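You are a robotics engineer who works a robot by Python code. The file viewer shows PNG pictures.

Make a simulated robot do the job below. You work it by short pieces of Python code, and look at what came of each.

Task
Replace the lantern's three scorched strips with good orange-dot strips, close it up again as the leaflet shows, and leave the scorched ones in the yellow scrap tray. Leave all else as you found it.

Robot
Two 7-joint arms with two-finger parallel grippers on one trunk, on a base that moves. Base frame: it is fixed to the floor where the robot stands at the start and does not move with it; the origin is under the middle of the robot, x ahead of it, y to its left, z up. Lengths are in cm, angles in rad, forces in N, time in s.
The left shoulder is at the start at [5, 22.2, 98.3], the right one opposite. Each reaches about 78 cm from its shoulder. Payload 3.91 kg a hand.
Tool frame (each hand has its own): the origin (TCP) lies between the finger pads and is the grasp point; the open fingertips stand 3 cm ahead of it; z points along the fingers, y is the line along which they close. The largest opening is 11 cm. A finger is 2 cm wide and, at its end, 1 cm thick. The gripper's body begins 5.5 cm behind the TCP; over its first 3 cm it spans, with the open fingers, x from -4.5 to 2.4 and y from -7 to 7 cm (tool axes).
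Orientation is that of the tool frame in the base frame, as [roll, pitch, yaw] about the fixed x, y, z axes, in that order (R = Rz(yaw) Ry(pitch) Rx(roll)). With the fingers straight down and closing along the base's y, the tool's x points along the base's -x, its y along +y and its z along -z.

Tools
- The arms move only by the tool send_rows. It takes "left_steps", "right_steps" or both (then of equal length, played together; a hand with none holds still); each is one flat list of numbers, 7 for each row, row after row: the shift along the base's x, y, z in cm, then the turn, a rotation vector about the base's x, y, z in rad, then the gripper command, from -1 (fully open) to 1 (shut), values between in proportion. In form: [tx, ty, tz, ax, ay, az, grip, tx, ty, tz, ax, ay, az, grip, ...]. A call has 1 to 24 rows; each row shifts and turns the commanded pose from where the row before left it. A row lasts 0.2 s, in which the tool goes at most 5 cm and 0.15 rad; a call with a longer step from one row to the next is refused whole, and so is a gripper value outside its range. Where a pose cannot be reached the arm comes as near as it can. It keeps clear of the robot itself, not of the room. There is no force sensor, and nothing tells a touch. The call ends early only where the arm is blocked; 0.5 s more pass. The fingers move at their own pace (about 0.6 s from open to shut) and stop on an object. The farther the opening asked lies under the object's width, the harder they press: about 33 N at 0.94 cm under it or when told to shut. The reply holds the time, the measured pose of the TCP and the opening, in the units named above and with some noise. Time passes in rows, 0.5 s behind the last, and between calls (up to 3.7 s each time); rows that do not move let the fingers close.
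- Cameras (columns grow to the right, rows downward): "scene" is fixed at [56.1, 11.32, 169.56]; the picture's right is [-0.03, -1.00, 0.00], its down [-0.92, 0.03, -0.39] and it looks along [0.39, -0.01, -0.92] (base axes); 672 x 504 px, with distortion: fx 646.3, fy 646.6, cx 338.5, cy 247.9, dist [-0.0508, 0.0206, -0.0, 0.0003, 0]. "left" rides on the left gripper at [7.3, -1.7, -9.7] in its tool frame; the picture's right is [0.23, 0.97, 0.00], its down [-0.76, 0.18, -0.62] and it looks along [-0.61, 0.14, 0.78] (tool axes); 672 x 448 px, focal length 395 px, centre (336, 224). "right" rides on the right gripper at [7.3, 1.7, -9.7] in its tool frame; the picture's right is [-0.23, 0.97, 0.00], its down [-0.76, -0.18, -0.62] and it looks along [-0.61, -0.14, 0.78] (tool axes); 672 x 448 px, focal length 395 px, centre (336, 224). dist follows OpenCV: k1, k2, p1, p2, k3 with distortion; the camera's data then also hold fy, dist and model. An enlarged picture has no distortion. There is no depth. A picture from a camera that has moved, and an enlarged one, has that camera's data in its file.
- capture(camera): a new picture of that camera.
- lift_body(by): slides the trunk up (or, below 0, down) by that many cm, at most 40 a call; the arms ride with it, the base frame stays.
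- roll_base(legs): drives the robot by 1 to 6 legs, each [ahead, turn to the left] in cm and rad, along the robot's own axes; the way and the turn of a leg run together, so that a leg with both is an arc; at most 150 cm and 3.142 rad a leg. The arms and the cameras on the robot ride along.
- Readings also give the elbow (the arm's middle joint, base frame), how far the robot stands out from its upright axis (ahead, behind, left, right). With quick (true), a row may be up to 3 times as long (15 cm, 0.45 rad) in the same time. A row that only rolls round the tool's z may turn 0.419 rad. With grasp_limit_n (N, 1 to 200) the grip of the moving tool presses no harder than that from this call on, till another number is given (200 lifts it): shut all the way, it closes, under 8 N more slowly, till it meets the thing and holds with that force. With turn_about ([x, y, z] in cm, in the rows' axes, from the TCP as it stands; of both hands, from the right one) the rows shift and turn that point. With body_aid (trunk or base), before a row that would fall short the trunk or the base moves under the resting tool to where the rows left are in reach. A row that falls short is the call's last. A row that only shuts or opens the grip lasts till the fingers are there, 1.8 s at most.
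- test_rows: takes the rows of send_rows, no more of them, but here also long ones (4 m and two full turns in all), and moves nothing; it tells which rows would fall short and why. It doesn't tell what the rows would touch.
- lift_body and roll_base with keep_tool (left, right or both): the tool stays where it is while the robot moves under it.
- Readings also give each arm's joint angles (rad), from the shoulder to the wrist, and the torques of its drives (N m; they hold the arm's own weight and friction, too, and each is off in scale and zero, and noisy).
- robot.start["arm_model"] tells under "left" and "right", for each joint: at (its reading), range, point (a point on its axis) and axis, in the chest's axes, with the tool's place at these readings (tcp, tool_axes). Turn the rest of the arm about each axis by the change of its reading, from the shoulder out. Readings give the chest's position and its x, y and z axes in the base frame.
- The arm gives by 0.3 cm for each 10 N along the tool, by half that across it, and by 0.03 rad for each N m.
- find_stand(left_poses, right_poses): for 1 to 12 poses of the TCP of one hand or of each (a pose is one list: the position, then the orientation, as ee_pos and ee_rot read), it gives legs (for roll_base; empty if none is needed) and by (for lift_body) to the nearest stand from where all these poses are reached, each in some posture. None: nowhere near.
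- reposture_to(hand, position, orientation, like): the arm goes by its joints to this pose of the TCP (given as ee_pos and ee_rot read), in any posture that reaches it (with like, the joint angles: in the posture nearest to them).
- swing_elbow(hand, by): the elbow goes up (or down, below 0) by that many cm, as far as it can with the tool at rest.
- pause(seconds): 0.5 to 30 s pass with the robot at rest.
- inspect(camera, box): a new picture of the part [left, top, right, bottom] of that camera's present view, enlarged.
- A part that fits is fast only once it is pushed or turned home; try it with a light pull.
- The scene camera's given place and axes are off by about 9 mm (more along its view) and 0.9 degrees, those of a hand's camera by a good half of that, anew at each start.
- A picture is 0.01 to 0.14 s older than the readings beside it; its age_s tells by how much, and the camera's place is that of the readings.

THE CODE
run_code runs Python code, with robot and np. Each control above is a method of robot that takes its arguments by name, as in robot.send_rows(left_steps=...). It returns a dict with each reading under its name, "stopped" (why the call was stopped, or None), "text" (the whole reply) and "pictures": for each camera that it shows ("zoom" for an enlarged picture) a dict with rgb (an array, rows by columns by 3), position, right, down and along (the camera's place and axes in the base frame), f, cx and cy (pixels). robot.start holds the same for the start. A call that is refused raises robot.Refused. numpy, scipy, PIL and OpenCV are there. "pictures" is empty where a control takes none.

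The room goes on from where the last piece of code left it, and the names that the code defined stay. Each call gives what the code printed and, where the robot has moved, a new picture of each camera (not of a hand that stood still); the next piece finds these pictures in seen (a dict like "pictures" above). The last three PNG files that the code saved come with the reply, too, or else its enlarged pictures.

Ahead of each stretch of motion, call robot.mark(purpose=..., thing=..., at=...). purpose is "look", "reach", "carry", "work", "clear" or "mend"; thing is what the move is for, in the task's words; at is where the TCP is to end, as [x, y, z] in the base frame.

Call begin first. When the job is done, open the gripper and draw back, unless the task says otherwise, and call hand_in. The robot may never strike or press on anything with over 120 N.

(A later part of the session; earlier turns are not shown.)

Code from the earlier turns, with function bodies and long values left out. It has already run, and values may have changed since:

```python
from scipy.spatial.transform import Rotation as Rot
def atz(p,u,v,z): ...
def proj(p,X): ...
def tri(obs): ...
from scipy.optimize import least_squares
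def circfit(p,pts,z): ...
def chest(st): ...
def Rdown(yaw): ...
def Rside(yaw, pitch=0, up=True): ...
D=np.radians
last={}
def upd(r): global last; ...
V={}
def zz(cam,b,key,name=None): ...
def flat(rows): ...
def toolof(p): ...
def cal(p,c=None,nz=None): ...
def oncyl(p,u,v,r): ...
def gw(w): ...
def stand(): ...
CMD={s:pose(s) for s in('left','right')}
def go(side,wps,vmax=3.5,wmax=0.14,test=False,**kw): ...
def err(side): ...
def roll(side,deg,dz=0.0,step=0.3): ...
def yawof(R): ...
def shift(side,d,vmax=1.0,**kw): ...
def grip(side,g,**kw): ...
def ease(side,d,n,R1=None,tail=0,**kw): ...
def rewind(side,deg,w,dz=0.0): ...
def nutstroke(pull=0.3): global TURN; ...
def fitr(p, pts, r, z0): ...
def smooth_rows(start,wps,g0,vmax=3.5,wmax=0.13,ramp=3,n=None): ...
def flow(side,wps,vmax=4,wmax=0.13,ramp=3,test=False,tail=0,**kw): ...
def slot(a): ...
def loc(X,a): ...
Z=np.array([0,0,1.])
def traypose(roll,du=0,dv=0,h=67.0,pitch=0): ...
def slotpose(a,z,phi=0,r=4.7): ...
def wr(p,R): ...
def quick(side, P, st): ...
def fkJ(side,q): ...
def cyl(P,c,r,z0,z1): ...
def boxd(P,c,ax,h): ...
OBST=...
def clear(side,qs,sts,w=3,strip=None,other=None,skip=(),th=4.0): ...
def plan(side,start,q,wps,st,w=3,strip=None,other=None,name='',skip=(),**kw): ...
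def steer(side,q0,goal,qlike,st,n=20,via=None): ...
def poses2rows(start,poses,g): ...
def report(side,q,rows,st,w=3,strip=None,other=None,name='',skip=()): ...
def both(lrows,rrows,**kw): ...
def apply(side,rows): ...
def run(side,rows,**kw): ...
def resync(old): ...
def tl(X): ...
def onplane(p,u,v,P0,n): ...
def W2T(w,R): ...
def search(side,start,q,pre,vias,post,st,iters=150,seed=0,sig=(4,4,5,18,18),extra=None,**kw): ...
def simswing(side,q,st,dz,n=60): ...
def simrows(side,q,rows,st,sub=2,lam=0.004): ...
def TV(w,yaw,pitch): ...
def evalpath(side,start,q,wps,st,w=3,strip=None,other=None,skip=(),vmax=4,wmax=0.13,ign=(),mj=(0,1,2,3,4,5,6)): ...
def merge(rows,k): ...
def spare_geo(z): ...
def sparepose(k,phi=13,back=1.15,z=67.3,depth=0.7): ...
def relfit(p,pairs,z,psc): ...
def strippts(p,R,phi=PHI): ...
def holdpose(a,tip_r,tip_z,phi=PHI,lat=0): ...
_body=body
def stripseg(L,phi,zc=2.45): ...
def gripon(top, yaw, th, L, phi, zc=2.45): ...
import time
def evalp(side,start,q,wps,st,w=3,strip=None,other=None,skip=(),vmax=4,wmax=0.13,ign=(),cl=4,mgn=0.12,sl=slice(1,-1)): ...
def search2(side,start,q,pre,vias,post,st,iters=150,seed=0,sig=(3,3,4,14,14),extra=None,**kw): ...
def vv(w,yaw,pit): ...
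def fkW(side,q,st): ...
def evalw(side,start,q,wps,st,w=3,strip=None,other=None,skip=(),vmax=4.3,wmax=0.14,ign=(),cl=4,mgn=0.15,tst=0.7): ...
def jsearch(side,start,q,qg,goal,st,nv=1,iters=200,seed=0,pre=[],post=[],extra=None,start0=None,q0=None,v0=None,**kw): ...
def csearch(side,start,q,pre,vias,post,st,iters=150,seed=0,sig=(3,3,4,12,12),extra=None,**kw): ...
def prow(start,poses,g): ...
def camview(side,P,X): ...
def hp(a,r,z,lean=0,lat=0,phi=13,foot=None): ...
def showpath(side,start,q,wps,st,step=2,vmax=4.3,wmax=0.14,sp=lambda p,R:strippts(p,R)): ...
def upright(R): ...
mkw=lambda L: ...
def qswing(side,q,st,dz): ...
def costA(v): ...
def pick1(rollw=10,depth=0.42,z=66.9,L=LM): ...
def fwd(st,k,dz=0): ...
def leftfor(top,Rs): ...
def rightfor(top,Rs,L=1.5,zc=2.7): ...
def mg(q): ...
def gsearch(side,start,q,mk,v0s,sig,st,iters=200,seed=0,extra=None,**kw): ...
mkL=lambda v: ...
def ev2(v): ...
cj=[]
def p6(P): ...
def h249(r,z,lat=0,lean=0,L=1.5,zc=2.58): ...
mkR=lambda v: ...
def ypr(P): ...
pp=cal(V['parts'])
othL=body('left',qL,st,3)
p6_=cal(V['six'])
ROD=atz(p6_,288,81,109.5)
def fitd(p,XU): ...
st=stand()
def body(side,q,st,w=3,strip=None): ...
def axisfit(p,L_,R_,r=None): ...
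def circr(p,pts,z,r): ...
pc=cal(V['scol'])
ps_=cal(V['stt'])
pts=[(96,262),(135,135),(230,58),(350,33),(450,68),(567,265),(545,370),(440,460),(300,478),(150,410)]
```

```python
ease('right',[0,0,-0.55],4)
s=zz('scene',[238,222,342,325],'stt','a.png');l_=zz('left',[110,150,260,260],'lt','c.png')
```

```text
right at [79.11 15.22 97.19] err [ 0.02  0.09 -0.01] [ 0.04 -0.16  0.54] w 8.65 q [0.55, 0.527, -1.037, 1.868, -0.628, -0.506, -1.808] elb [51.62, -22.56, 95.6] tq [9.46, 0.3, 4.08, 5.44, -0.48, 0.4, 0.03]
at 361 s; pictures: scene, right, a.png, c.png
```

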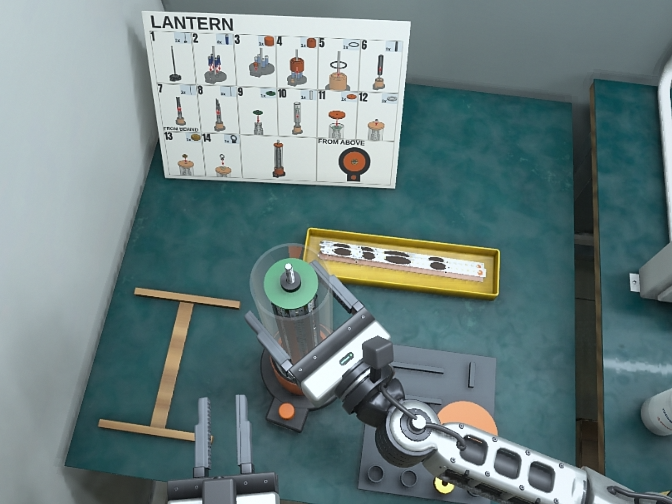

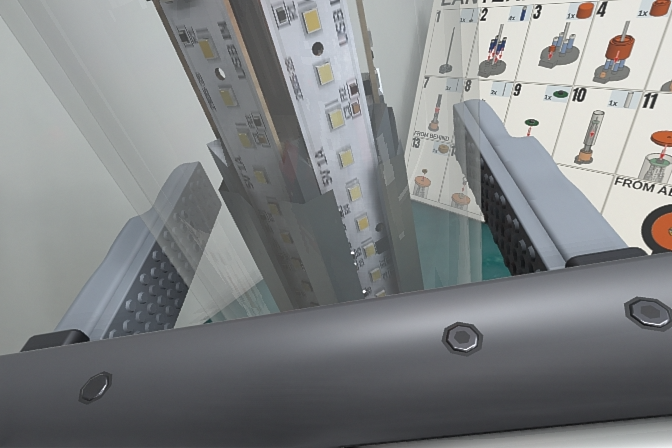

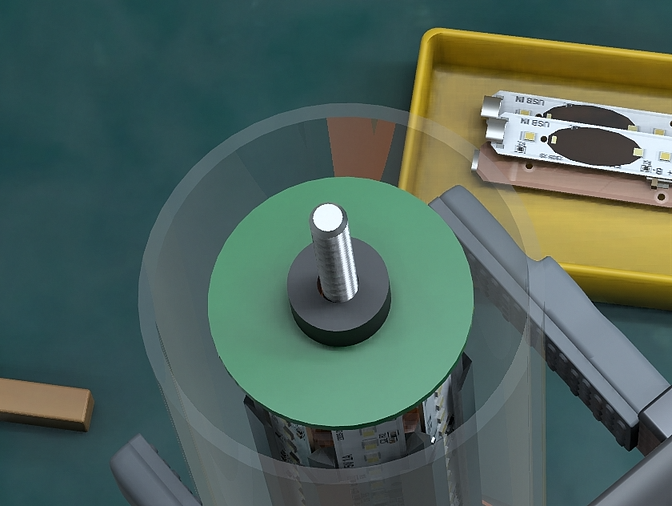

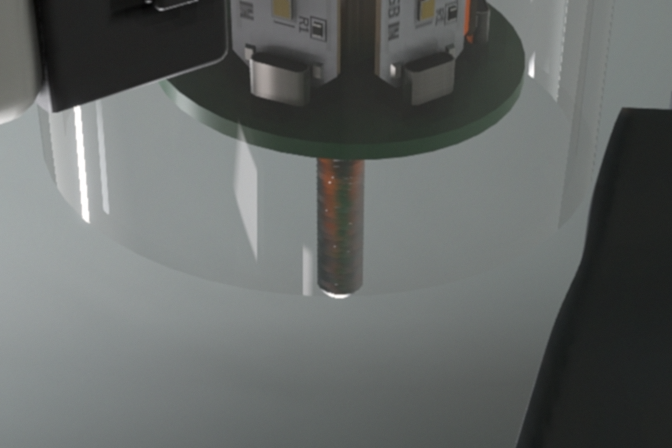

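```python
pl_=cal(V['lt']);ps_=cal(V['stt'])
for z in (105.6,105.85,106.1): print(z,circfit(ps_,[(138,300),(175,185),(260,120),(358,103),(470,140),(545,300),(500,425),(420,470),(330,482),(200,425)],z),circr(pl_,[(42,160),(90,225),(200,278),(320,296),(450,280),(560,228)],z,4.35))
ease('right',[0,0,-0.22],2)
```

```text
105.6 (array([79.41, 15.21,  4.37]), np.float64(0.17)) (array([78.94, 15.31]), np.float64(0.03))
105.85 (array([79.31, 15.2 ,  4.35]), np.float64(0.16)) (array([79.21, 15.22]), np.float64(0.03))
106.1 (array([79.22, 15.18,  4.34]), np.float64(0.16)) (array([79.49, 15.14]), np.float64(0.05))
right at [79.1  15.22 97.22] err [0.01 0.09 0.24] [ 0.03 -0.27  0.65] w 8.65 q [0.552, 0.524, -1.038, 1.864, -0.628, -0.506, -1.808] elb [51.74, -22.4, 95.26] tq [7.58, 1.45, 3.63, 4.3, -0.43, 0.34, -0.04]
at 362 s; pictures: scene, right, left
```

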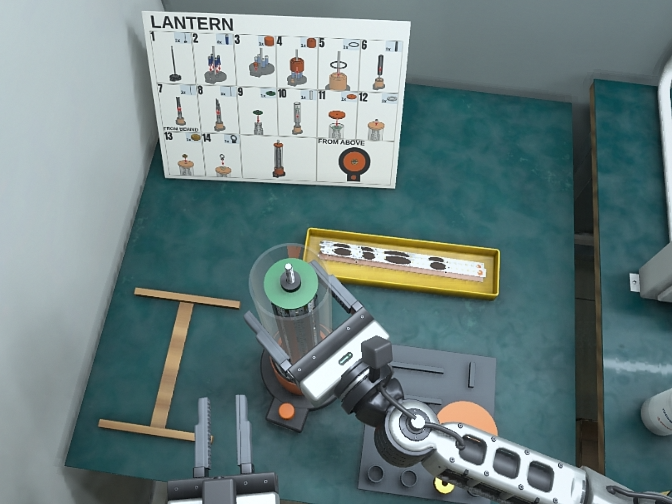

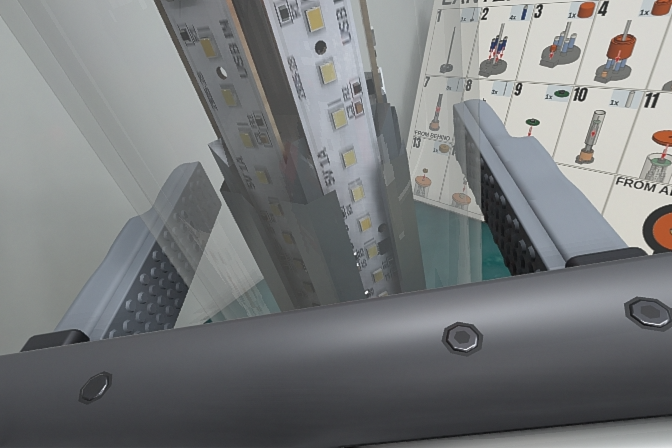

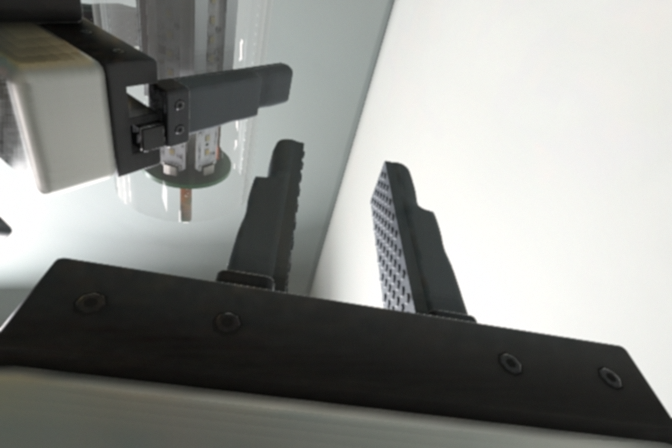

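```python
qR=np.array(last['right_joint angles']);PR=CMD['right']
OBST['tube']=lambda P:np.where(P[:,2]<106,np.hypot(P[:,0]-79.4,P[:,1]-15.3)-4.4,np.hypot(np.maximum(0,np.hypot(P[:,0]-79.4,P[:,1]-15.3)-4.4),P[:,2]-106))
backT=(PR[0]-9.5*PR[1][:,2]+[0,0,0.3],PR[1],-1)
preL=(np.array([67.35,-8.75,76.]),Rdown(D(-10)))
t0=time.time()
wLd=csearch('right',PR,qR,[backT],[[[68,0,90,10,35]],[[69,0,92,5,25]],[[68,-2,88,15,50]]],[preL],st,iters=200,seed=0,w=11,other=othL,cl=3.0,mgn=0.3,ign=(('tube','fing'),('core','fing'),('tube','body'),('core','body'),('arm','fing'),('arm','body')),tst=0.5)
_,ql,_=plan('right',PR,qR,wLd+[(np.array([67.35,-8.75,70.05]),preL[1])],st,w=11,other=othL,vmax=4.3,wmax=0.14)
showpath('right',PR,qR,wLd,st,step=2,sp=lambda p,R:(p,p+3*R[:,2]))
gL=(np.array([67.35,-8.75,70.05]),preL[1])
wc=[(gL[0]+[0,0,12],gL[1]),(np.array([71,-4,104.]),gL[1]),(np.array([75.5,6,115.5]),gL[1]),(np.array([79.4,15.3,114.5]),gL[1])]
_,q_,_=plan('right',gL,ql,wc,st,w=10.2,other=othL)
```

```text
23.8 (18, 38, 6, 6, 3.6, 0.3, 0.15, array([ 0.48,  0.84, -0.93,  1.83,  0.87, -1.47, -2.05]), array([ 49., -31.,  99.])) [[71.0, 5.0, 91.0, 24.0, 13.0]]
 right 20 rows; end q [ 0.44  0.76 -0.98  1.66  0.8  -1.33 -2.1 ] elb [ 48. -29.  97.] miss 0.0 margin 0.27 j 4 row 9 dq 0.16
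    {('core', 'body'): (3.5, 0), ('core', 'fing'): (2.5, 0), ('tube', 'body'): (1.9, 0), ('tube', 'fing'): (0.9, 0), ('arm', 'fing'): (3.5, 2), ('table', 'fing'): (3.7, 19)}
0 [78. 15. 97.] yaw 39 pit -0 roll 0 foot [81. 17. 97.] d -2.6 [ 0.54  0.54 -1.04  1.89 -0.63 -0.52 -1.81] [ 51. -23.  95.]
2 [72. 11. 98.] yaw 39 pit -0 roll 0 foot [75. 13. 98.] d 2.6 [ 0.36  0.71 -1.    2.15 -0.71 -0.57 -1.78] [ 47. -28.  96.]
4 [71.  7. 94.] yaw 31 pit 7 roll -0 foot [74.  8. 94.] d 6.1 [ 0.28  0.79 -1.01  2.21 -0.66 -0.74 -1.8 ] [ 45. -30.  96.]
6 [71.  3. 89.] yaw 22 pit 20 roll -2 foot [74.  5. 88.] d 9.3 [ 0.25  0.8  -1.02  2.2  -0.5  -0.91 -1.85] [ 44. -30.  97.]
8 [71.  1. 86.] yaw 19 pit 34 roll -5 foot [73.  1. 84.] d 12.5 [ 0.28  0.84 -1.01  2.19 -0.2  -1.03 -1.88] [ 45. -31.  98.]
10 [70. -2. 82.] yaw 16 pit 48 roll -6 foot [72. -2. 80.] d 14.0 [ 0.33  0.87 -0.99  2.15  0.11 -1.12 -1.92] [ 46. -32.  99.]
12 [69. -5. 79.] yaw 13 pit 63 roll -6 foot [71. -5. 77.] d 16.6 [ 0.38  0.88 -0.97  2.07  0.41 -1.22 -1.96] [ 47. -32.  99.]
14 [68. -7. 77.] yaw 11 pit 77 roll -4 foot [69. -7. 74.] d 18.3 [ 0.44  0.86 -0.95  1.95  0.68 -1.34 -2.02] [ 48. -31.  99.]
16 [67. -9. 76.] yaw 26 pit 89 roll -1 foot [68. -9. 73.] d 20.0 [ 0.48  0.84 -0.93  1.84  0.86 -1.46 -2.05] [ 49. -31.  99.]
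17 [67. -9. 76.] yaw 56 pit 89 roll -1 foot [67. -9. 73.] d 20.1 [ 0.48  0.84 -0.93  1.83  0.87 -1.47 -2.05] [ 49. -31.  99.]
 right 21 rows; end q [ 1.76  0.06 -1.27  0.96  1.55 -1.92 -1.91] elb [ 64.  -7. 124.] miss 0.0 margin 0.0 j 6 row 15 dq 0.16
    {}
at 362 s; pictures: none, as the robot has not moved
```

```python
IG=(('tube','fing'),('core','fing'),('tube','body'),('core','body'),('arm','fing'),('arm','body'))
for sd,vi in enumerate([[[70,2,98,15,45]],[[72,0,100,25,60]]]):
    w_=csearch('right',PR,qR,[backT],[vi],[preL],st,iters=220,seed=sd,w=11,other=othL,cl=3.0,mgn=0.3,ign=IG,tst=2.5,extra=lambda i:0.8*max(0,110-i[8][2]))
    _,ql,_=plan('right',PR,qR,w_+[gL],st,w=11,other=othL,vmax=4.3,wmax=0.14);cj.append(w_)
    _,q_,_=plan('right',gL,ql,wc,st,w=10.2,other=othL)
```

```text
26.2 (20, 42, 6, 6, 3.4, 0.31, 0.28, array([ 1.19,  0.92, -1.86,  1.83,  1.15, -1.07, -1.79]), array([ 56., -31., 110.])) [[74.0, -1.0, 84.0, 50.0, 33.0]]
 right 22 rows; end q [ 1.06  0.83 -1.86  1.66  1.09 -0.96 -1.82] elb [ 56. -29. 107.] miss 0.0 margin 0.31 j 4 row 3 dq 0.25
    {('core', 'body'): (3.5, 0), ('core', 'fing'): (2.5, 0), ('tube', 'body'): (1.9, 0), ('tube', 'fing'): (0.9, 0), ('arm', 'fing'): (3.3, 2), ('table', 'fing'): (3.7, 21)}
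 right 21 rows; end q [ 1.87  0.08 -1.49  0.96  1.76 -1.81 -1.92] elb [ 64.  -8. 126.] miss 0.0 margin 0.16 j 6 row 15 dq 0.15
    {}
26.3 (20, 42, 6, 6, 3.4, 0.31, 0.19, array([ 1.19,  0.92, -1.86,  1.83,  1.15, -1.07, -1.79]), array([ 56., -31., 110.])) [[75.0, 3.0, 92.0, 52.0, 18.0]]
 right 21 rows; end q [ 1.03  0.84 -1.82  1.66  1.08 -0.98 -1.83] elb [ 56. -30. 106.] miss 0.0 margin 0.31 j 4 row 3 dq 0.19
    {('core', 'body'): (3.6, 0), ('core', 'fing'): (2.5, 0), ('tube', 'body'): (2.0, 0), ('tube', 'fing'): (0.9, 0), ('arm', 'fing'): (3.3, 1), ('table', 'fing'): (3.7, 20)}
 right 21 rows; end q [ 1.85  0.07 -1.46  0.96  1.74 -1.82 -1.92] elb [ 64.  -8. 126.] miss 0.0 margin 0.14 j 6 row 15 dq 0.15
    {}
at 362 s; pictures: none, as the robot has not moved
```

```python
wLd=[backT,(np.array([73,1.5,90.]),Rside(D(43),D(22))),preL]
_,ql,_=plan('right',PR,qR,wLd+[gL],st,w=11,other=othL,vmax=4.0,wmax=0.135)
rows=[[0,0,0.1,0,0,0,-1]]+smooth_rows((PR[0]+[0,0,0.1],PR[1]),wLd,-1,4.0,0.135);t=robot.test_rows(right_steps=flat(rows[:24]))['text'];print(len(rows),t);assert 'every row' in t and len(rows)<=24
robot.mark(purpose='clear',thing='glass tube',at=[71.6,9.3,97.3])
grip('right',-1)
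robot.mark(purpose='reach',thing='lid with its washer',at=[67.4,-8.8,70.1])
run('right',rows[1:] if False else smooth_rows(PR,wLd,-1,4.0,0.135))
r_=zz('right',[180,0,480,220],'rl','a.png');zz('right',[300,75,360,125],'rl2','b.png');s=zz('scene',[240,230,360,410],'stt','c.png')
```

```text
right 21 rows; end q [ 0.76  0.85 -1.45  1.66  0.97 -1.14 -1.94] elb [ 53. -30. 102.] miss 0.0 margin 0.3 j 4 row 4 dq 0.18
    {('core', 'body'): (3.4, 0), ('core', 'fing'): (2.5, 0), ('tube', 'body'): (1.8, 0), ('tube', 'fing'): (0.9, 0), ('arm', 'fing'): (3.1, 2), ('table', 'fing'): (3.7, 20)}
21 every row is in reach
right at [79.07 15.26 97.07] err [-0.02  0.13  0.09] [ 0.04 -0.27  0.71] w 10.93 q [0.545, 0.522, -1.035, 1.859, -0.637, -0.501, -1.805] elb [51.69, -22.21, 95.07] tq [7.87, 0.23, 3.43, 4.41, -0.44, 0.32, 0.02]
right at [67.4  -8.57 76.12] err [0.05 0.18 0.12] [0.46 0.09 0.26] w 10.93 q [0.846, 0.929, -1.421, 1.819, 1.042, -1.257, -1.906] elb [52.87, -31.62, 104.73] tq [7.47, 4.63, 3.7, 2.31, -0.04, -0.05, -0.05]
at 367 s; pictures: scene, right, a.png, b.png, c.png
```

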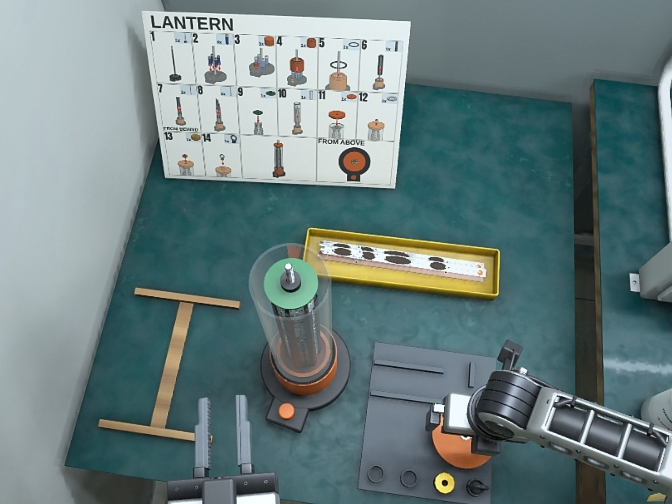

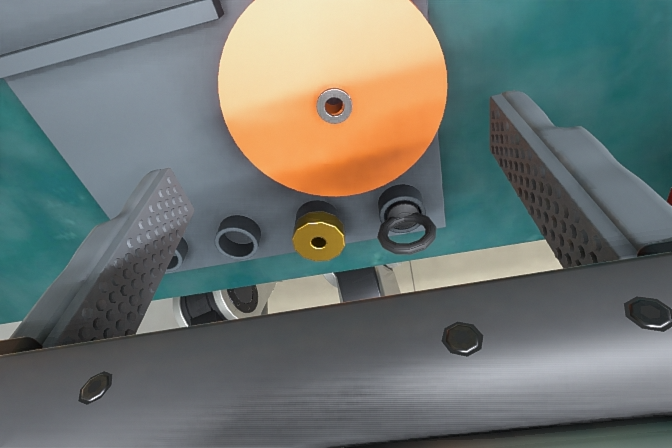

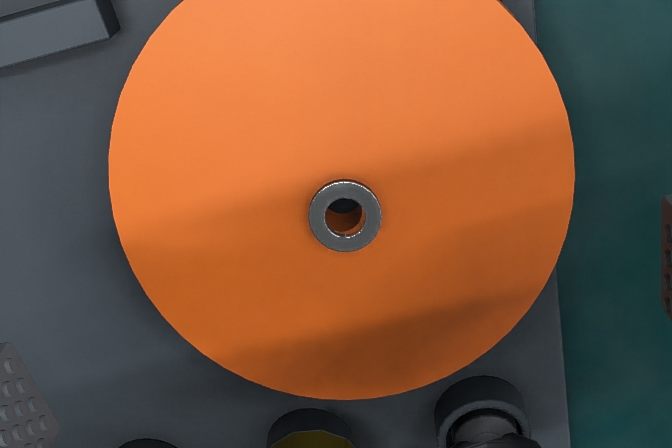

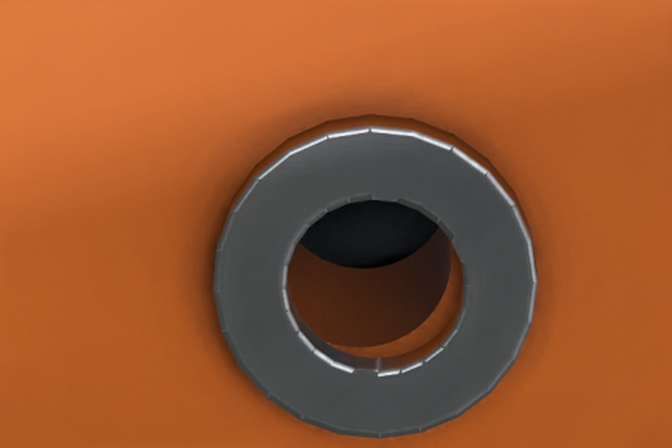

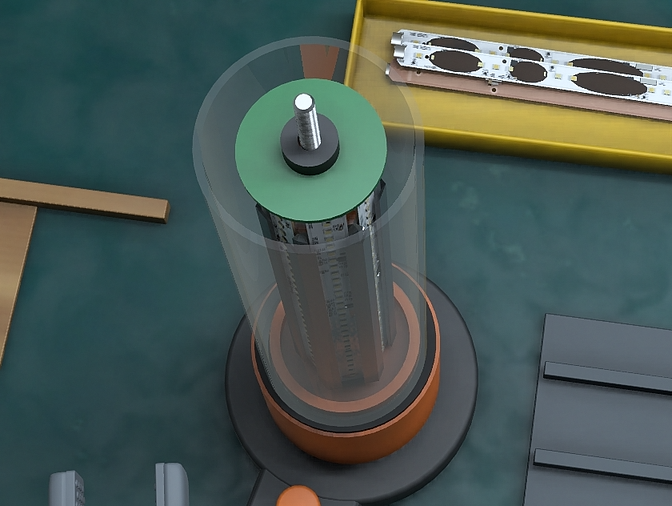

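```python
pr_=cal(V['rl']);tp,tR=toolof(V['rl'])
pts=[(108,170),(575,170),(340,400),(180,335),(519,322),(186,0),(497,0)]
X,er=tri([(pr_,345,215.5),(pp,484,210)]);print('washer top',X,er)
c,e=circfit(pr_,pts,X[2]-0.15);print(c,e,(tR.T@(np.r_[c[:2],X[2]-0.15]-tp)).round(2),tp,circfit(pp,[(343,205),(620,218),(478,69),(490,351),(385,105),(580,310)],X[2]-0.15))
print(np.degrees(Rot.from_matrix(tR@Rdown(D(-10)).T).as_rotvec()).round(2))
p2=cal(V['rl2'])
print('washer in',circfit(p2,[(284,285),(465,290),(372,196),(375,372)],X[2]),'out',circfit(p2,[(214,285),(537,282),(370,129),(380,437)],X[2]),'lid hole',circfit(p2,[(452,258),(440,300),(410,332),(365,346),(320,335),(447,235)],X[2]-0.15))
X,er=tri([(cal({**seen['right'],'cam':'right'}),318,242),(pp,397,413)]);print('nut',X,er)
```

```text
washer top [67.39232783 -8.79291571 68.61292918] [0.0, 0.0]
[67.44 -8.73  5.01] 0.02 [0.01 0.15 7.84] [67.48301331 -8.65970013 76.30500107] (array([67.53, -8.72,  4.94]), np.float64(0.1))
[0.55 0.22 0.12]
washer in (array([67.35, -8.77,  0.45]), np.float64(0.0)) out (array([67.34, -8.77,  0.79]), np.float64(0.0)) lid hole (array([67.44, -8.74,  0.44]), np.float64(0.0))
nut [60.61650364 -4.85875568 68.91687893] [0.02, 0.02]
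at 367 s; pictures: none, as the robot has not moved
```

```python
ease('right',[-0.04,-0.07,-6.17],7)
grip('right',1,grasp_limit_n=25)
r_=zz('right',[295,135,365,195],'rl3','a.png')
qR=np.array(last['right_joint angles']);PR=CMD['right']
via=np.array([76.3,8.0,114.8])
wc=[(PR[0]+[0,0,12],PR[1]),(np.array([70,-4,102.]),PR[1]),(np.array([73,1.5,113.]),PR[1]),(via,PR[1])]
_body5=body
def body(side,q,st,w=3,strip=None):
    if strip=='lid':
        B=_body(side,q,st,w,None);c,C=chest(st);x,R,_,_=fkJ(side,q)
        return B+[('strip',C@(x+R@[4.2*np.cos(a),4.2*np.sin(a),2.4])+c,0.9) for a in np.linspace(0,2*np.pi,13)]
    return _body5(side,q,st,w,strip)
_,q_,_=plan('right',PR,qR,wc,st,w=10,strip='lid',other=othL,vmax=3,wmax=0.1)
print(camview('right',(via,PR[1]),ROD));plan('right',(via,PR[1]),q_,[(np.array([79.4,15.3,114.0]),PR[1]),(np.array([79.4,15.3,108.4]),PR[1])],st,w=10,skip=('core','tube'))
flow('right',wc,3,0.1,ramp=5,test=True);
```

```text
right at [67.4  -8.67 69.97] err [0.09 0.15 0.14] [0.46 0.09 0.26] w 10.93 q [0.761, 0.843, -1.456, 1.639, 0.977, -1.126, -1.948] elb [52.53, -29.99, 102.04] tq [7.36, 4.35, 3.36, 2.91, -0.07, 0.13, -0.09]
right at [67.33 -8.76 70.01] err [0.02 0.06 0.18] [0.46 0.09 0.26] w 9.69 q [0.761, 0.843, -1.456, 1.639, 0.977, -1.126, -1.948] elb [52.53, -29.99, 102.04] tq [7.9, 5.01, 3.23, 2.61, -0.12, 0.07, -0.07]
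 right 21 rows; end q [ 1.7   0.34 -1.2   1.36  1.61 -1.99 -1.79] elb [ 65. -16. 122.] miss 0.0 margin 0.0 j 6 row 17 dq 0.12
    {('table', 'fing'): (3.7, 0), ('table', 'strip'): (1.1, 0), ('core', 'strip'): (3.8, 20)}
(np.float64(143.0), np.float64(138.0), np.float64(18.5))
 right 7 rows; end q [ 1.63  0.1  -1.3   1.08  1.5  -1.84 -1.87] elb [ 65.  -9. 120.] miss 0.0 margin 0.02 j 6 row 0 dq 0.17
    {}
23 every row is in reach
at 369 s; pictures: scene, right, a.png
```

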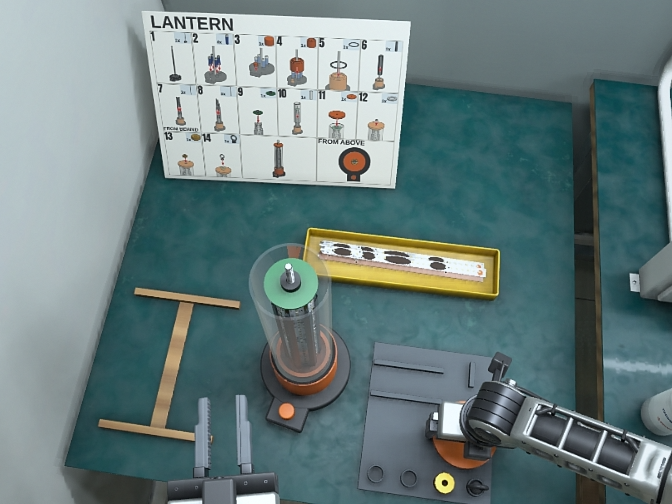

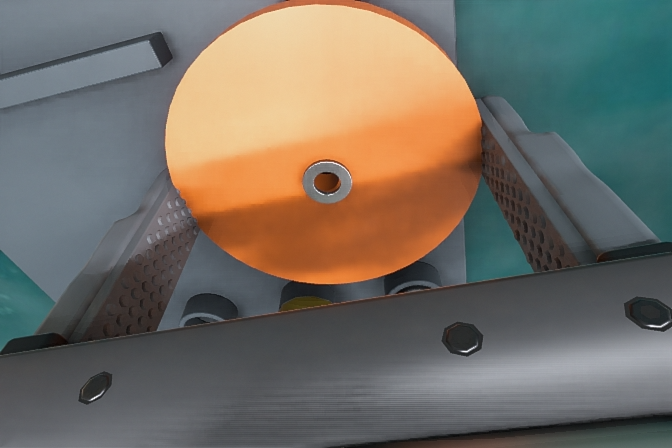

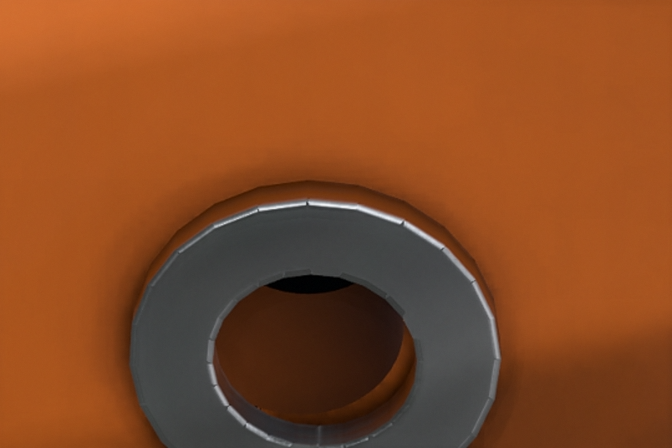

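```python
robot.mark(purpose='carry',thing='lid with its washer onto the rod',at=[79.4,15.3,108.5])
upd(robot.lift_body(by=5))
for s_ in('left','right'): CMD[s_]=(CMD[s_][0]+5*Z,CMD[s_][1]);err(s_)
st=stand();qR=np.array(last['right_joint angles']);PR=CMD['right'];qL=np.array(last['left_joint angles']);othL=body('left',qL,st,3)
via=np.array([76.6,8.2,114.3])
wc=[(PR[0]+[0.3,0.5,9],PR[1]),(np.array([70,-4,101.]),PR[1]),(np.array([73,1.5,112.]),PR[1]),(via,PR[1])]
_,q_,_=plan('right',PR,qR,wc,st,w=10,strip='lid',other=othL,vmax=3,wmax=0.1)
rows=smooth_rows(PR,wc,1,3,0.1,ramp=5);t=robot.test_rows(right_steps=flat(rows))['text'];print(len(rows),t);assert 'every row' in t
run('right',rows)
r_=zz('right',[70,70,230,190],'rl4','a.png');zz('right',[292,150,362,215],'rl5','b.png')
```

```text
left at [ 65.98  23.3  101.78] err [-0.02 -0.2  -0.22] [0.23 0.15 0.52] w 2.95 q [0.019, 0.461, -0.927, 2.257, -1.072, -1.019, 1.206] elb [30.25, 45.05, 95.22] tq [5.95, 0.62, 1.83, 6.58, -0.84, 0.25, -0.01]
right at [67.28 -8.67 74.94] err [-0.03  0.15  0.11] [0.46 0.09 0.26] w 9.68 q [0.764, 0.845, -1.463, 1.641, 0.977, -1.122, -1.946] elb [52.89, -30.09, 107.1] tq [7.75, 5.29, 3.37, 2.9, -0.04, -0.03, 0.0]
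 right 19 rows; end q [ 1.56  0.36 -1.18  1.44  1.51 -1.94 -1.78] elb [ 65. -16. 123.] miss 0.0 margin 0.06 j 6 row 16 dq 0.12
    {('core', 'strip'): (3.1, 18)}
21 every row is in reach
right at [ 76.63   8.39 114.41] err [0.03 0.19 0.11] [0.4  0.1  0.26] w 9.68 q [1.707, 0.387, -1.401, 1.422, 1.67, -1.799, -1.787] elb [64.5, -17.06, 126.41] tq [11.57, 0.75, 4.13, 0.22, -0.09, 0.11, -0.01]
at 375 s; pictures: scene, right, left, a.png, b.png
```

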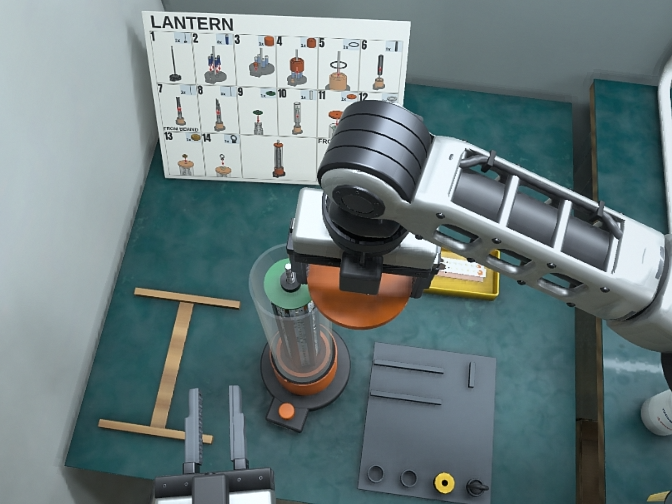

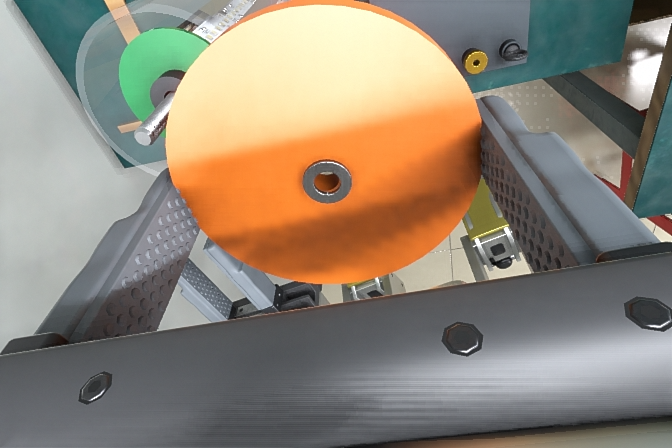

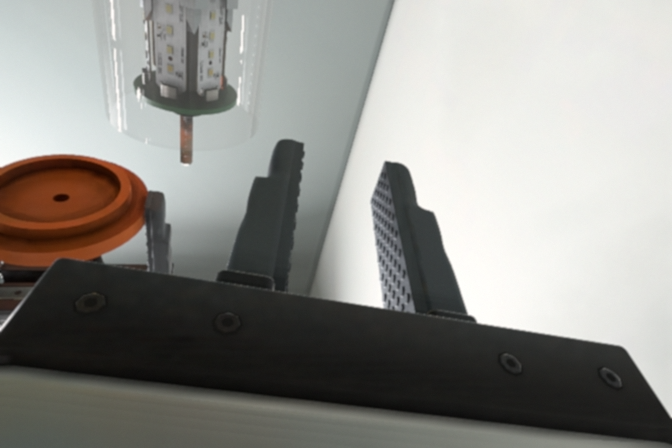

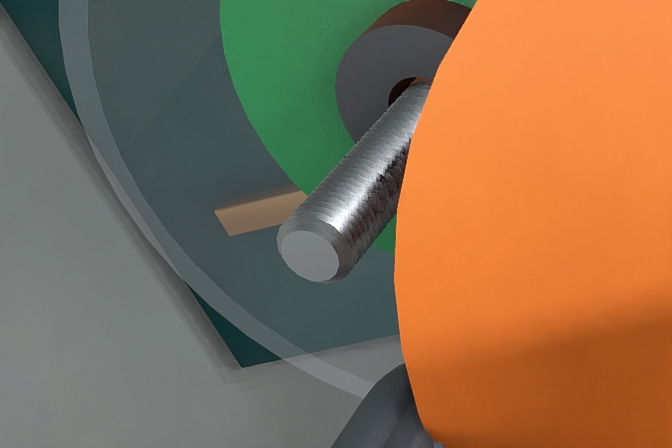

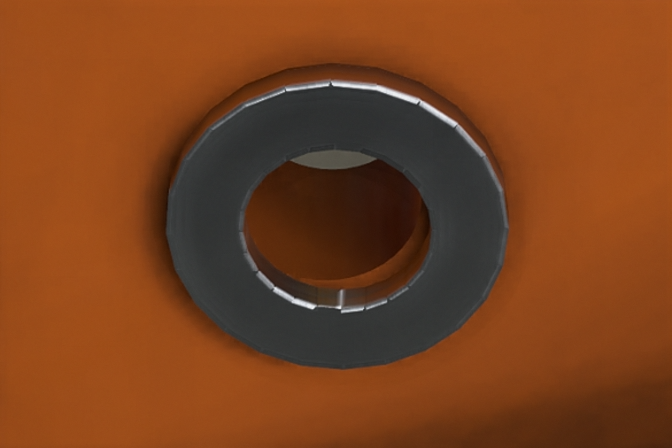

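```python
s=zz('scene',[268,250,312,290],'srod','a.png');l_=zz('left',[0,130,220,277],'ll','b.png')
pr_=cal(V['rl4']);tp,tR=toolof(V['rl4'])
X,er=tri([(pr_,310,256),(p6_,288,81)]);print(X,er,atz(pr_,310,256,109.5),tp)
p5=cal(V['rl5']);tp5,tR5=toolof(V['rl5'])
def ontool(p,tp,tR,uv,z): return tR.T@(onplane(p,*uv,tp+z*tR[:,2],tR[:,2])-tp)
def cf2(W):
    W=np.array(W)[:,:2];r=least_squares(lambda q:np.linalg.norm(W-q[:2],axis=1)-q[2],[*W.mean(0),1]);return r.x.round(3)
pf=cal({**seen['right'],'cam':'right'});tpf,tRf=toolof({**seen['right'],'cam':'right'})
for z in (1.45,1.6,1.75):
    print(z,'lid',cf2([ontool(pf,tpf,tRf,uv,z) for uv in [(166,145),(482,155),(332,284),(320,5),(215,245),(435,252),(215,45),(430,48)]]),'washer',cf2([ontool(p5,tp5,tR5,uv,z-0.15) for uv in [(167,225),(509,228),(331,83),(341,369)]]),'hole',cf2([ontool(p5,tp5,tR5,uv,z) for uv in [(420,205),(405,245),(370,271),(320,280),(280,270)]]))
```

```text
[ 79.4329453   15.27512386 109.56463523] [0.05, 0.05] [ 79.3847617   15.27213018 109.5       ] [ 76.76803885   8.32607742 114.64333961]
1.45 lid [0.107 0.011 4.87 ] washer [0.069 0.069 0.774] hole [0.153 0.024 0.438]
1.6 lid [ 0.016 -0.017  4.939] washer [-0.023  0.042  0.785] hole [ 0.063 -0.003  0.444]
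1.75 lid [-0.075 -0.044  5.007] washer [-0.116  0.015  0.796] hole [-0.028 -0.031  0.45 ]
at 375 s; pictures: a.png, b.png
```

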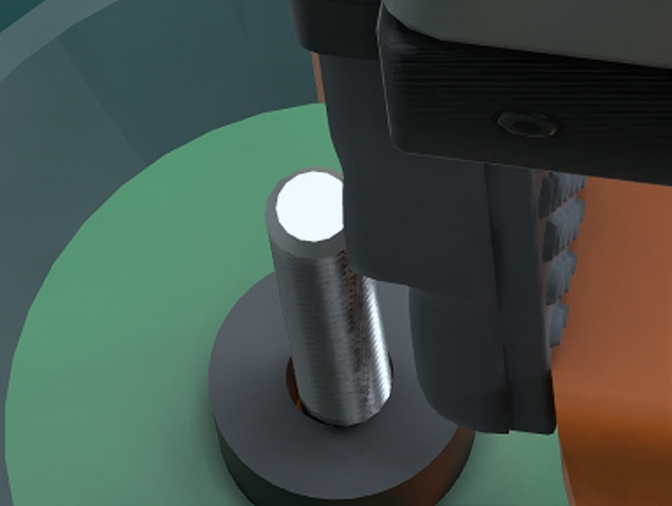

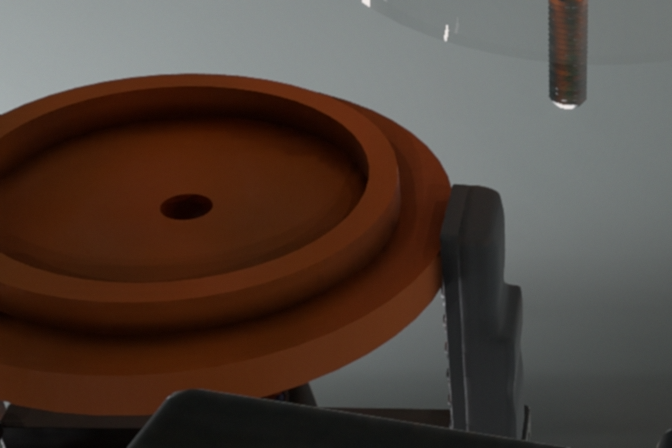

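```python
PR=CMD['right'];go_=PR[0]+[2.67,6.92,-1.5]
flow('right',[(PR[0]+[2.3,6.0,-0.3],PR[1]),(go_,PR[1])],1.6,0.1)
l_=zz('left',[110,110,270,240],'ll2','b.png');r_=zz('right',[292,150,362,215],'rl6','a.png')
pl_=cal(V['ll2']);print(proj(pl_,ROD),proj(pl_,ROD+[0,0,0.9]),proj(pl_,ROD+[0.2,0,0.9]),proj(pl_,ROD+[0,0.2,0.9]))
```

```text
right at [ 79.19  15.24 112.9 ] err [-0.08  0.12  0.1 ] [ 0.41 -0.19  0.2 ] w 9.68 q [1.689, 0.131, -1.424, 1.108, 1.604, -1.761, -1.857] elb [64.72, -9.45, 126.36] tq [12.59, 0.89, 3.65, 0.33, -0.12, 0.15, 0.03]
[322.15008956 190.73404913] [321.78257014 229.36621278] [324.32339996 224.07036696] [332.2105662  231.17337134]
at 377 s; pictures: scene, right, b.png, a.png
```

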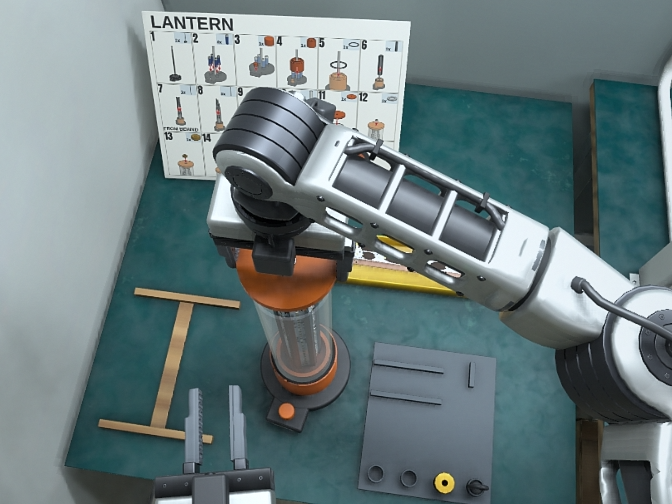

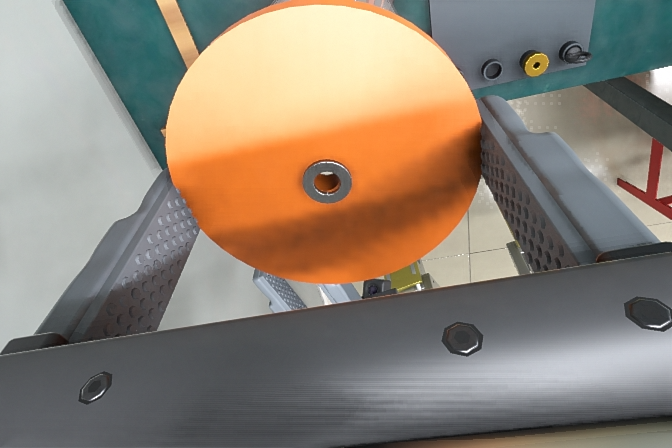

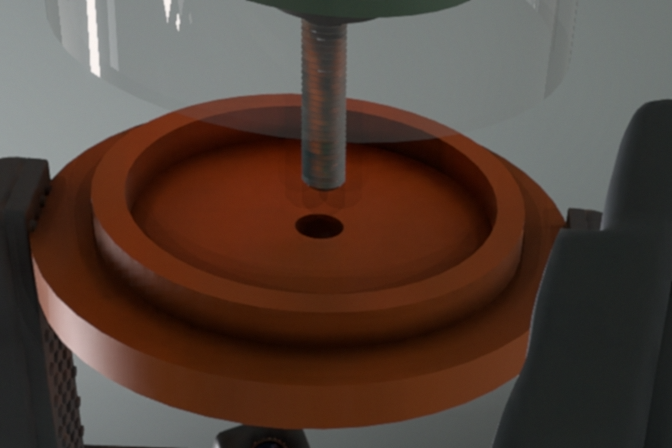

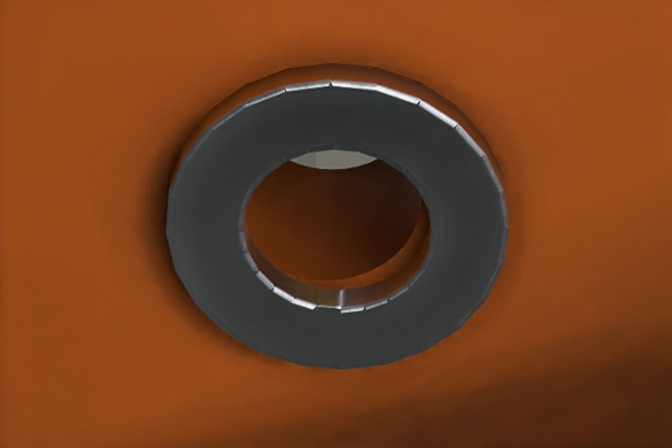

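```python
s=zz('scene',[230,240,345,325],'slid','a.png')
print([proj(cal(s),np.r_[ROD[:2]+5.0*np.array([np.cos(a),np.sin(a)]),111.5]).round(0).tolist() for a in D(np.array([110,135,180,225,250]))])
```

```text
[[46.0, 219.0], [116.0, 322.0], [335.0, 401.0], [553.0, 307.0], [621.0, 200.0]]
at 377 s; pictures: a.png
```

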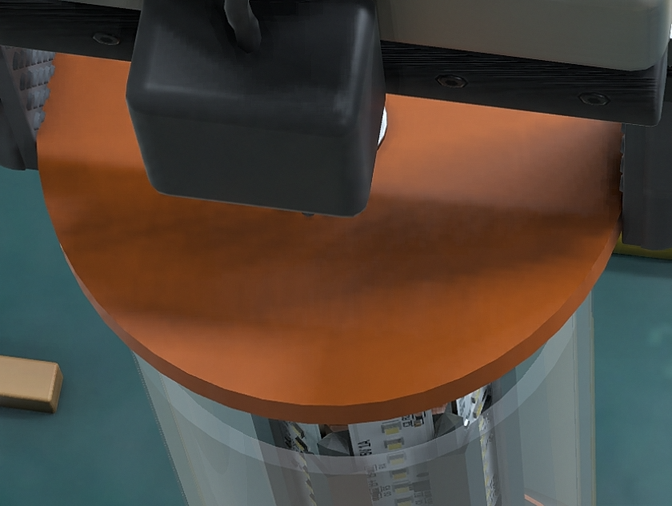

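```python
ps_=cal(V['slid']);top=[(38,170),(62,250),(110,318),(190,373),(270,399),(350,404),(440,389),(530,338),(595,262),(620,200)]
rodS=atz(cal(V['srod']),313,206,109.5);print(rodS)
off=np.array([324,181])-proj(pl_,rodS);print(off)
for z in (111.1,111.3,111.5,111.7):
    c,e=circfit(ps_,top,z);print(z,c,e,(c[:2]-rodS[:2]).round(2),'hole px',(proj(pl_,np.r_[c[:2],z-1.05])+off).round(0))
print('tube top',circfit(cal(V['slid']),[(136,355),(175,410),(240,455),(340,476),(450,455),(540,395),(590,320)],105.88))
```

```text
[ 79.49582865  15.32838683 109.5       ]
[  1.31356696 -10.00357353]
111.1 [79.53 15.29  4.98] 0.05 [ 0.03 -0.04] hole px [322. 204.]
111.3 [79.45 15.28  4.96] 0.05 [-0.05 -0.05] hole px [321. 214.]
111.5 [79.36 15.27  4.95] 0.05 [-0.14 -0.06] hole px [319. 225.]
111.7 [79.28 15.26  4.93] 0.05 [-0.22 -0.07] hole px [317. 235.]
tube top (array([79.42, 15.29,  4.47]), np.float64(0.04))
at 377 s; pictures: none, as the robot has not moved
```

```python
run('right',[[0.18,0.07,-0.3,0,0,0,1],[0,0,-0.4,0,0,0,1],[0,0,-0.4,0,0,0,1],[0,0,-0.35,0,0,0,1],[0,0,-0.3,0,0,0,1]])
l_=zz('left',[110,100,270,230],'ll2','b.png');r_=zz('right',[292,150,362,215],'rl6','a.png')
```

```text
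right at [ 79.44  15.27 111.12] err [-0.01  0.08  0.07] [ 0.38 -0.01  0.26] w 9.68 q [1.663, 0.134, -1.456, 1.115, 1.599, -1.719, -1.861] elb [64.77, -9.37, 125.4] tq [12.56, 1.61, 3.84, 0.34, -0.38, 0.4, 0.0]
at 378 s; pictures: scene, right, left, b.png, a.png
```

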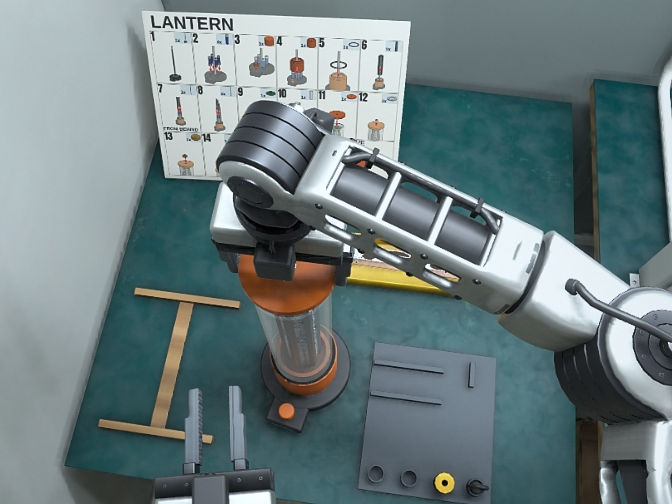

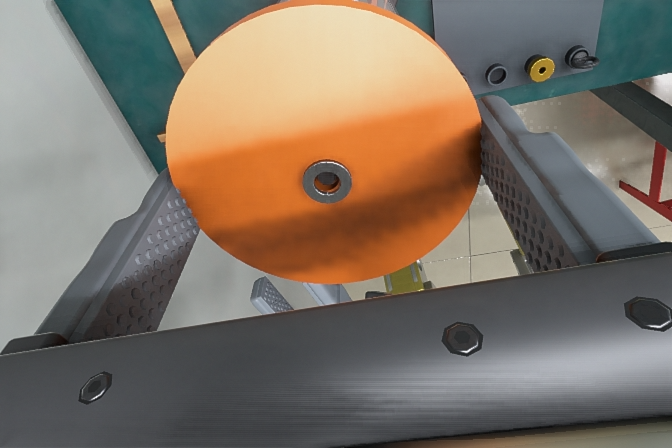

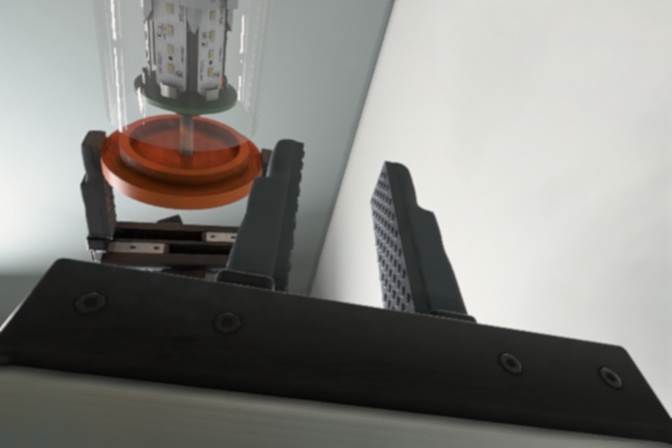

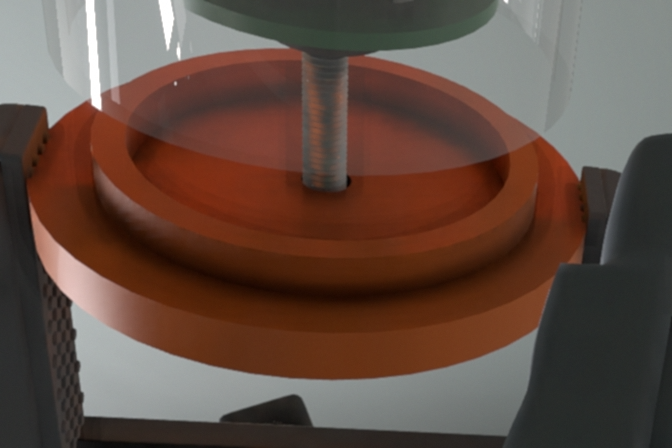

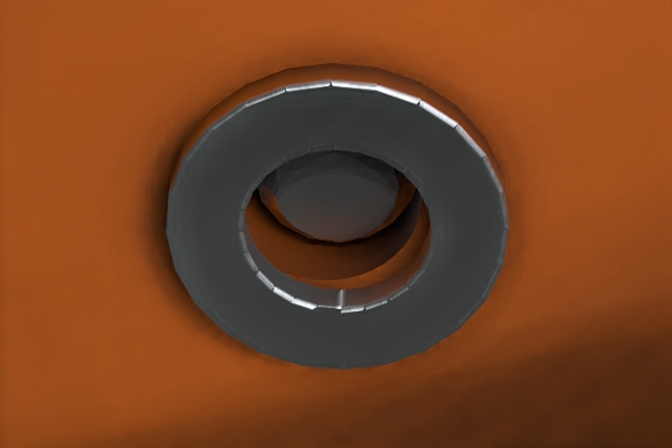

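```python
run('right',[[0,0,-0.2,0,0,0,1]]*4+[[0,0,-0.3,0,0,0,1]]*2)
r_=zz('right',[285,150,370,235],'rl6','a.png');l_=zz('left',[110,90,270,220],'ll2','b.png')
```

```text
right at [ 79.32  15.28 109.79] err [-0.13  0.09  0.14] [ 0.44 -0.37  0.2 ] w 9.68 q [1.639, 0.145, -1.463, 1.134, 1.581, -1.698, -1.85] elb [65.29, -9.65, 124.79] tq [12.5, 1.65, 4.05, 0.17, -0.2, 0.12, -0.02]
at 380 s; pictures: scene, right, left, a.png, b.png
```

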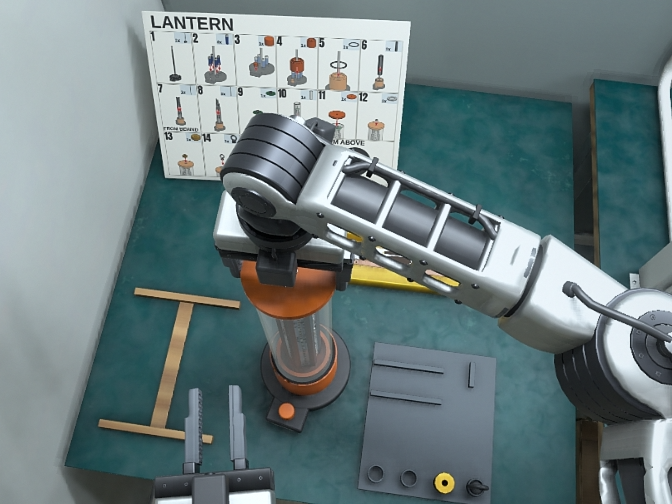

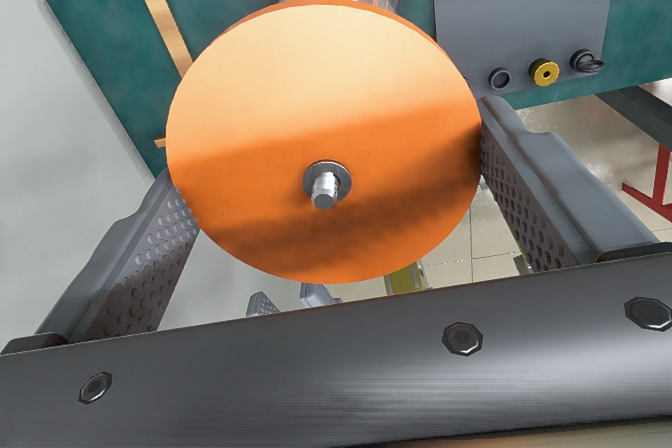

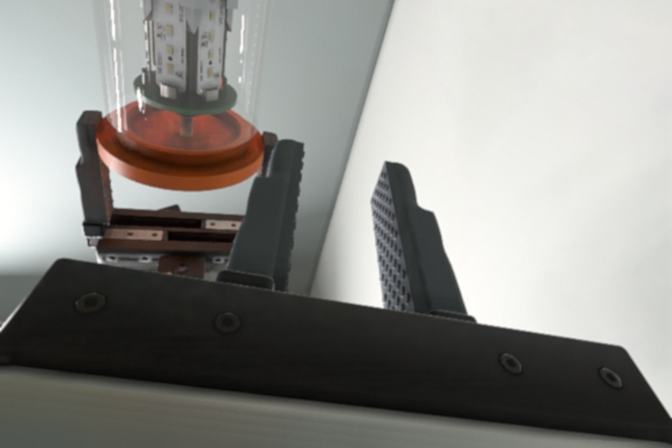

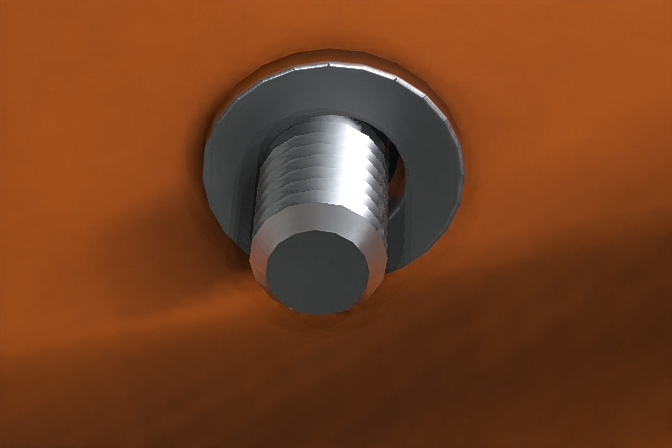

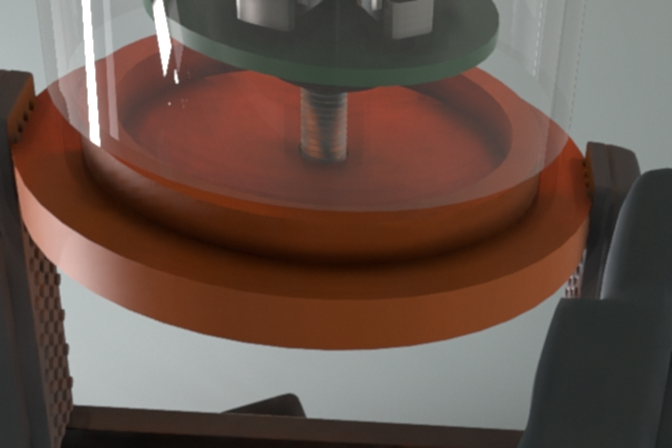

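```python
ease('right',[-0.02,-0.01,-1.1],4)
l_=zz('left',[100,85,280,215],'ll2','a.png')
```

```text
right at [ 79.42  15.32 108.64] err [-0.01  0.14  0.09] [ 0.46 -0.25  0.2 ] w 9.68 q [1.618, 0.148, -1.47, 1.143, 1.569, -1.681, -1.848] elb [65.11, -9.65, 124.49] tq [12.83, 1.46, 4.05, 0.02, -0.12, 0.12, -0.02]
at 381 s; pictures: scene, right, a.png
```

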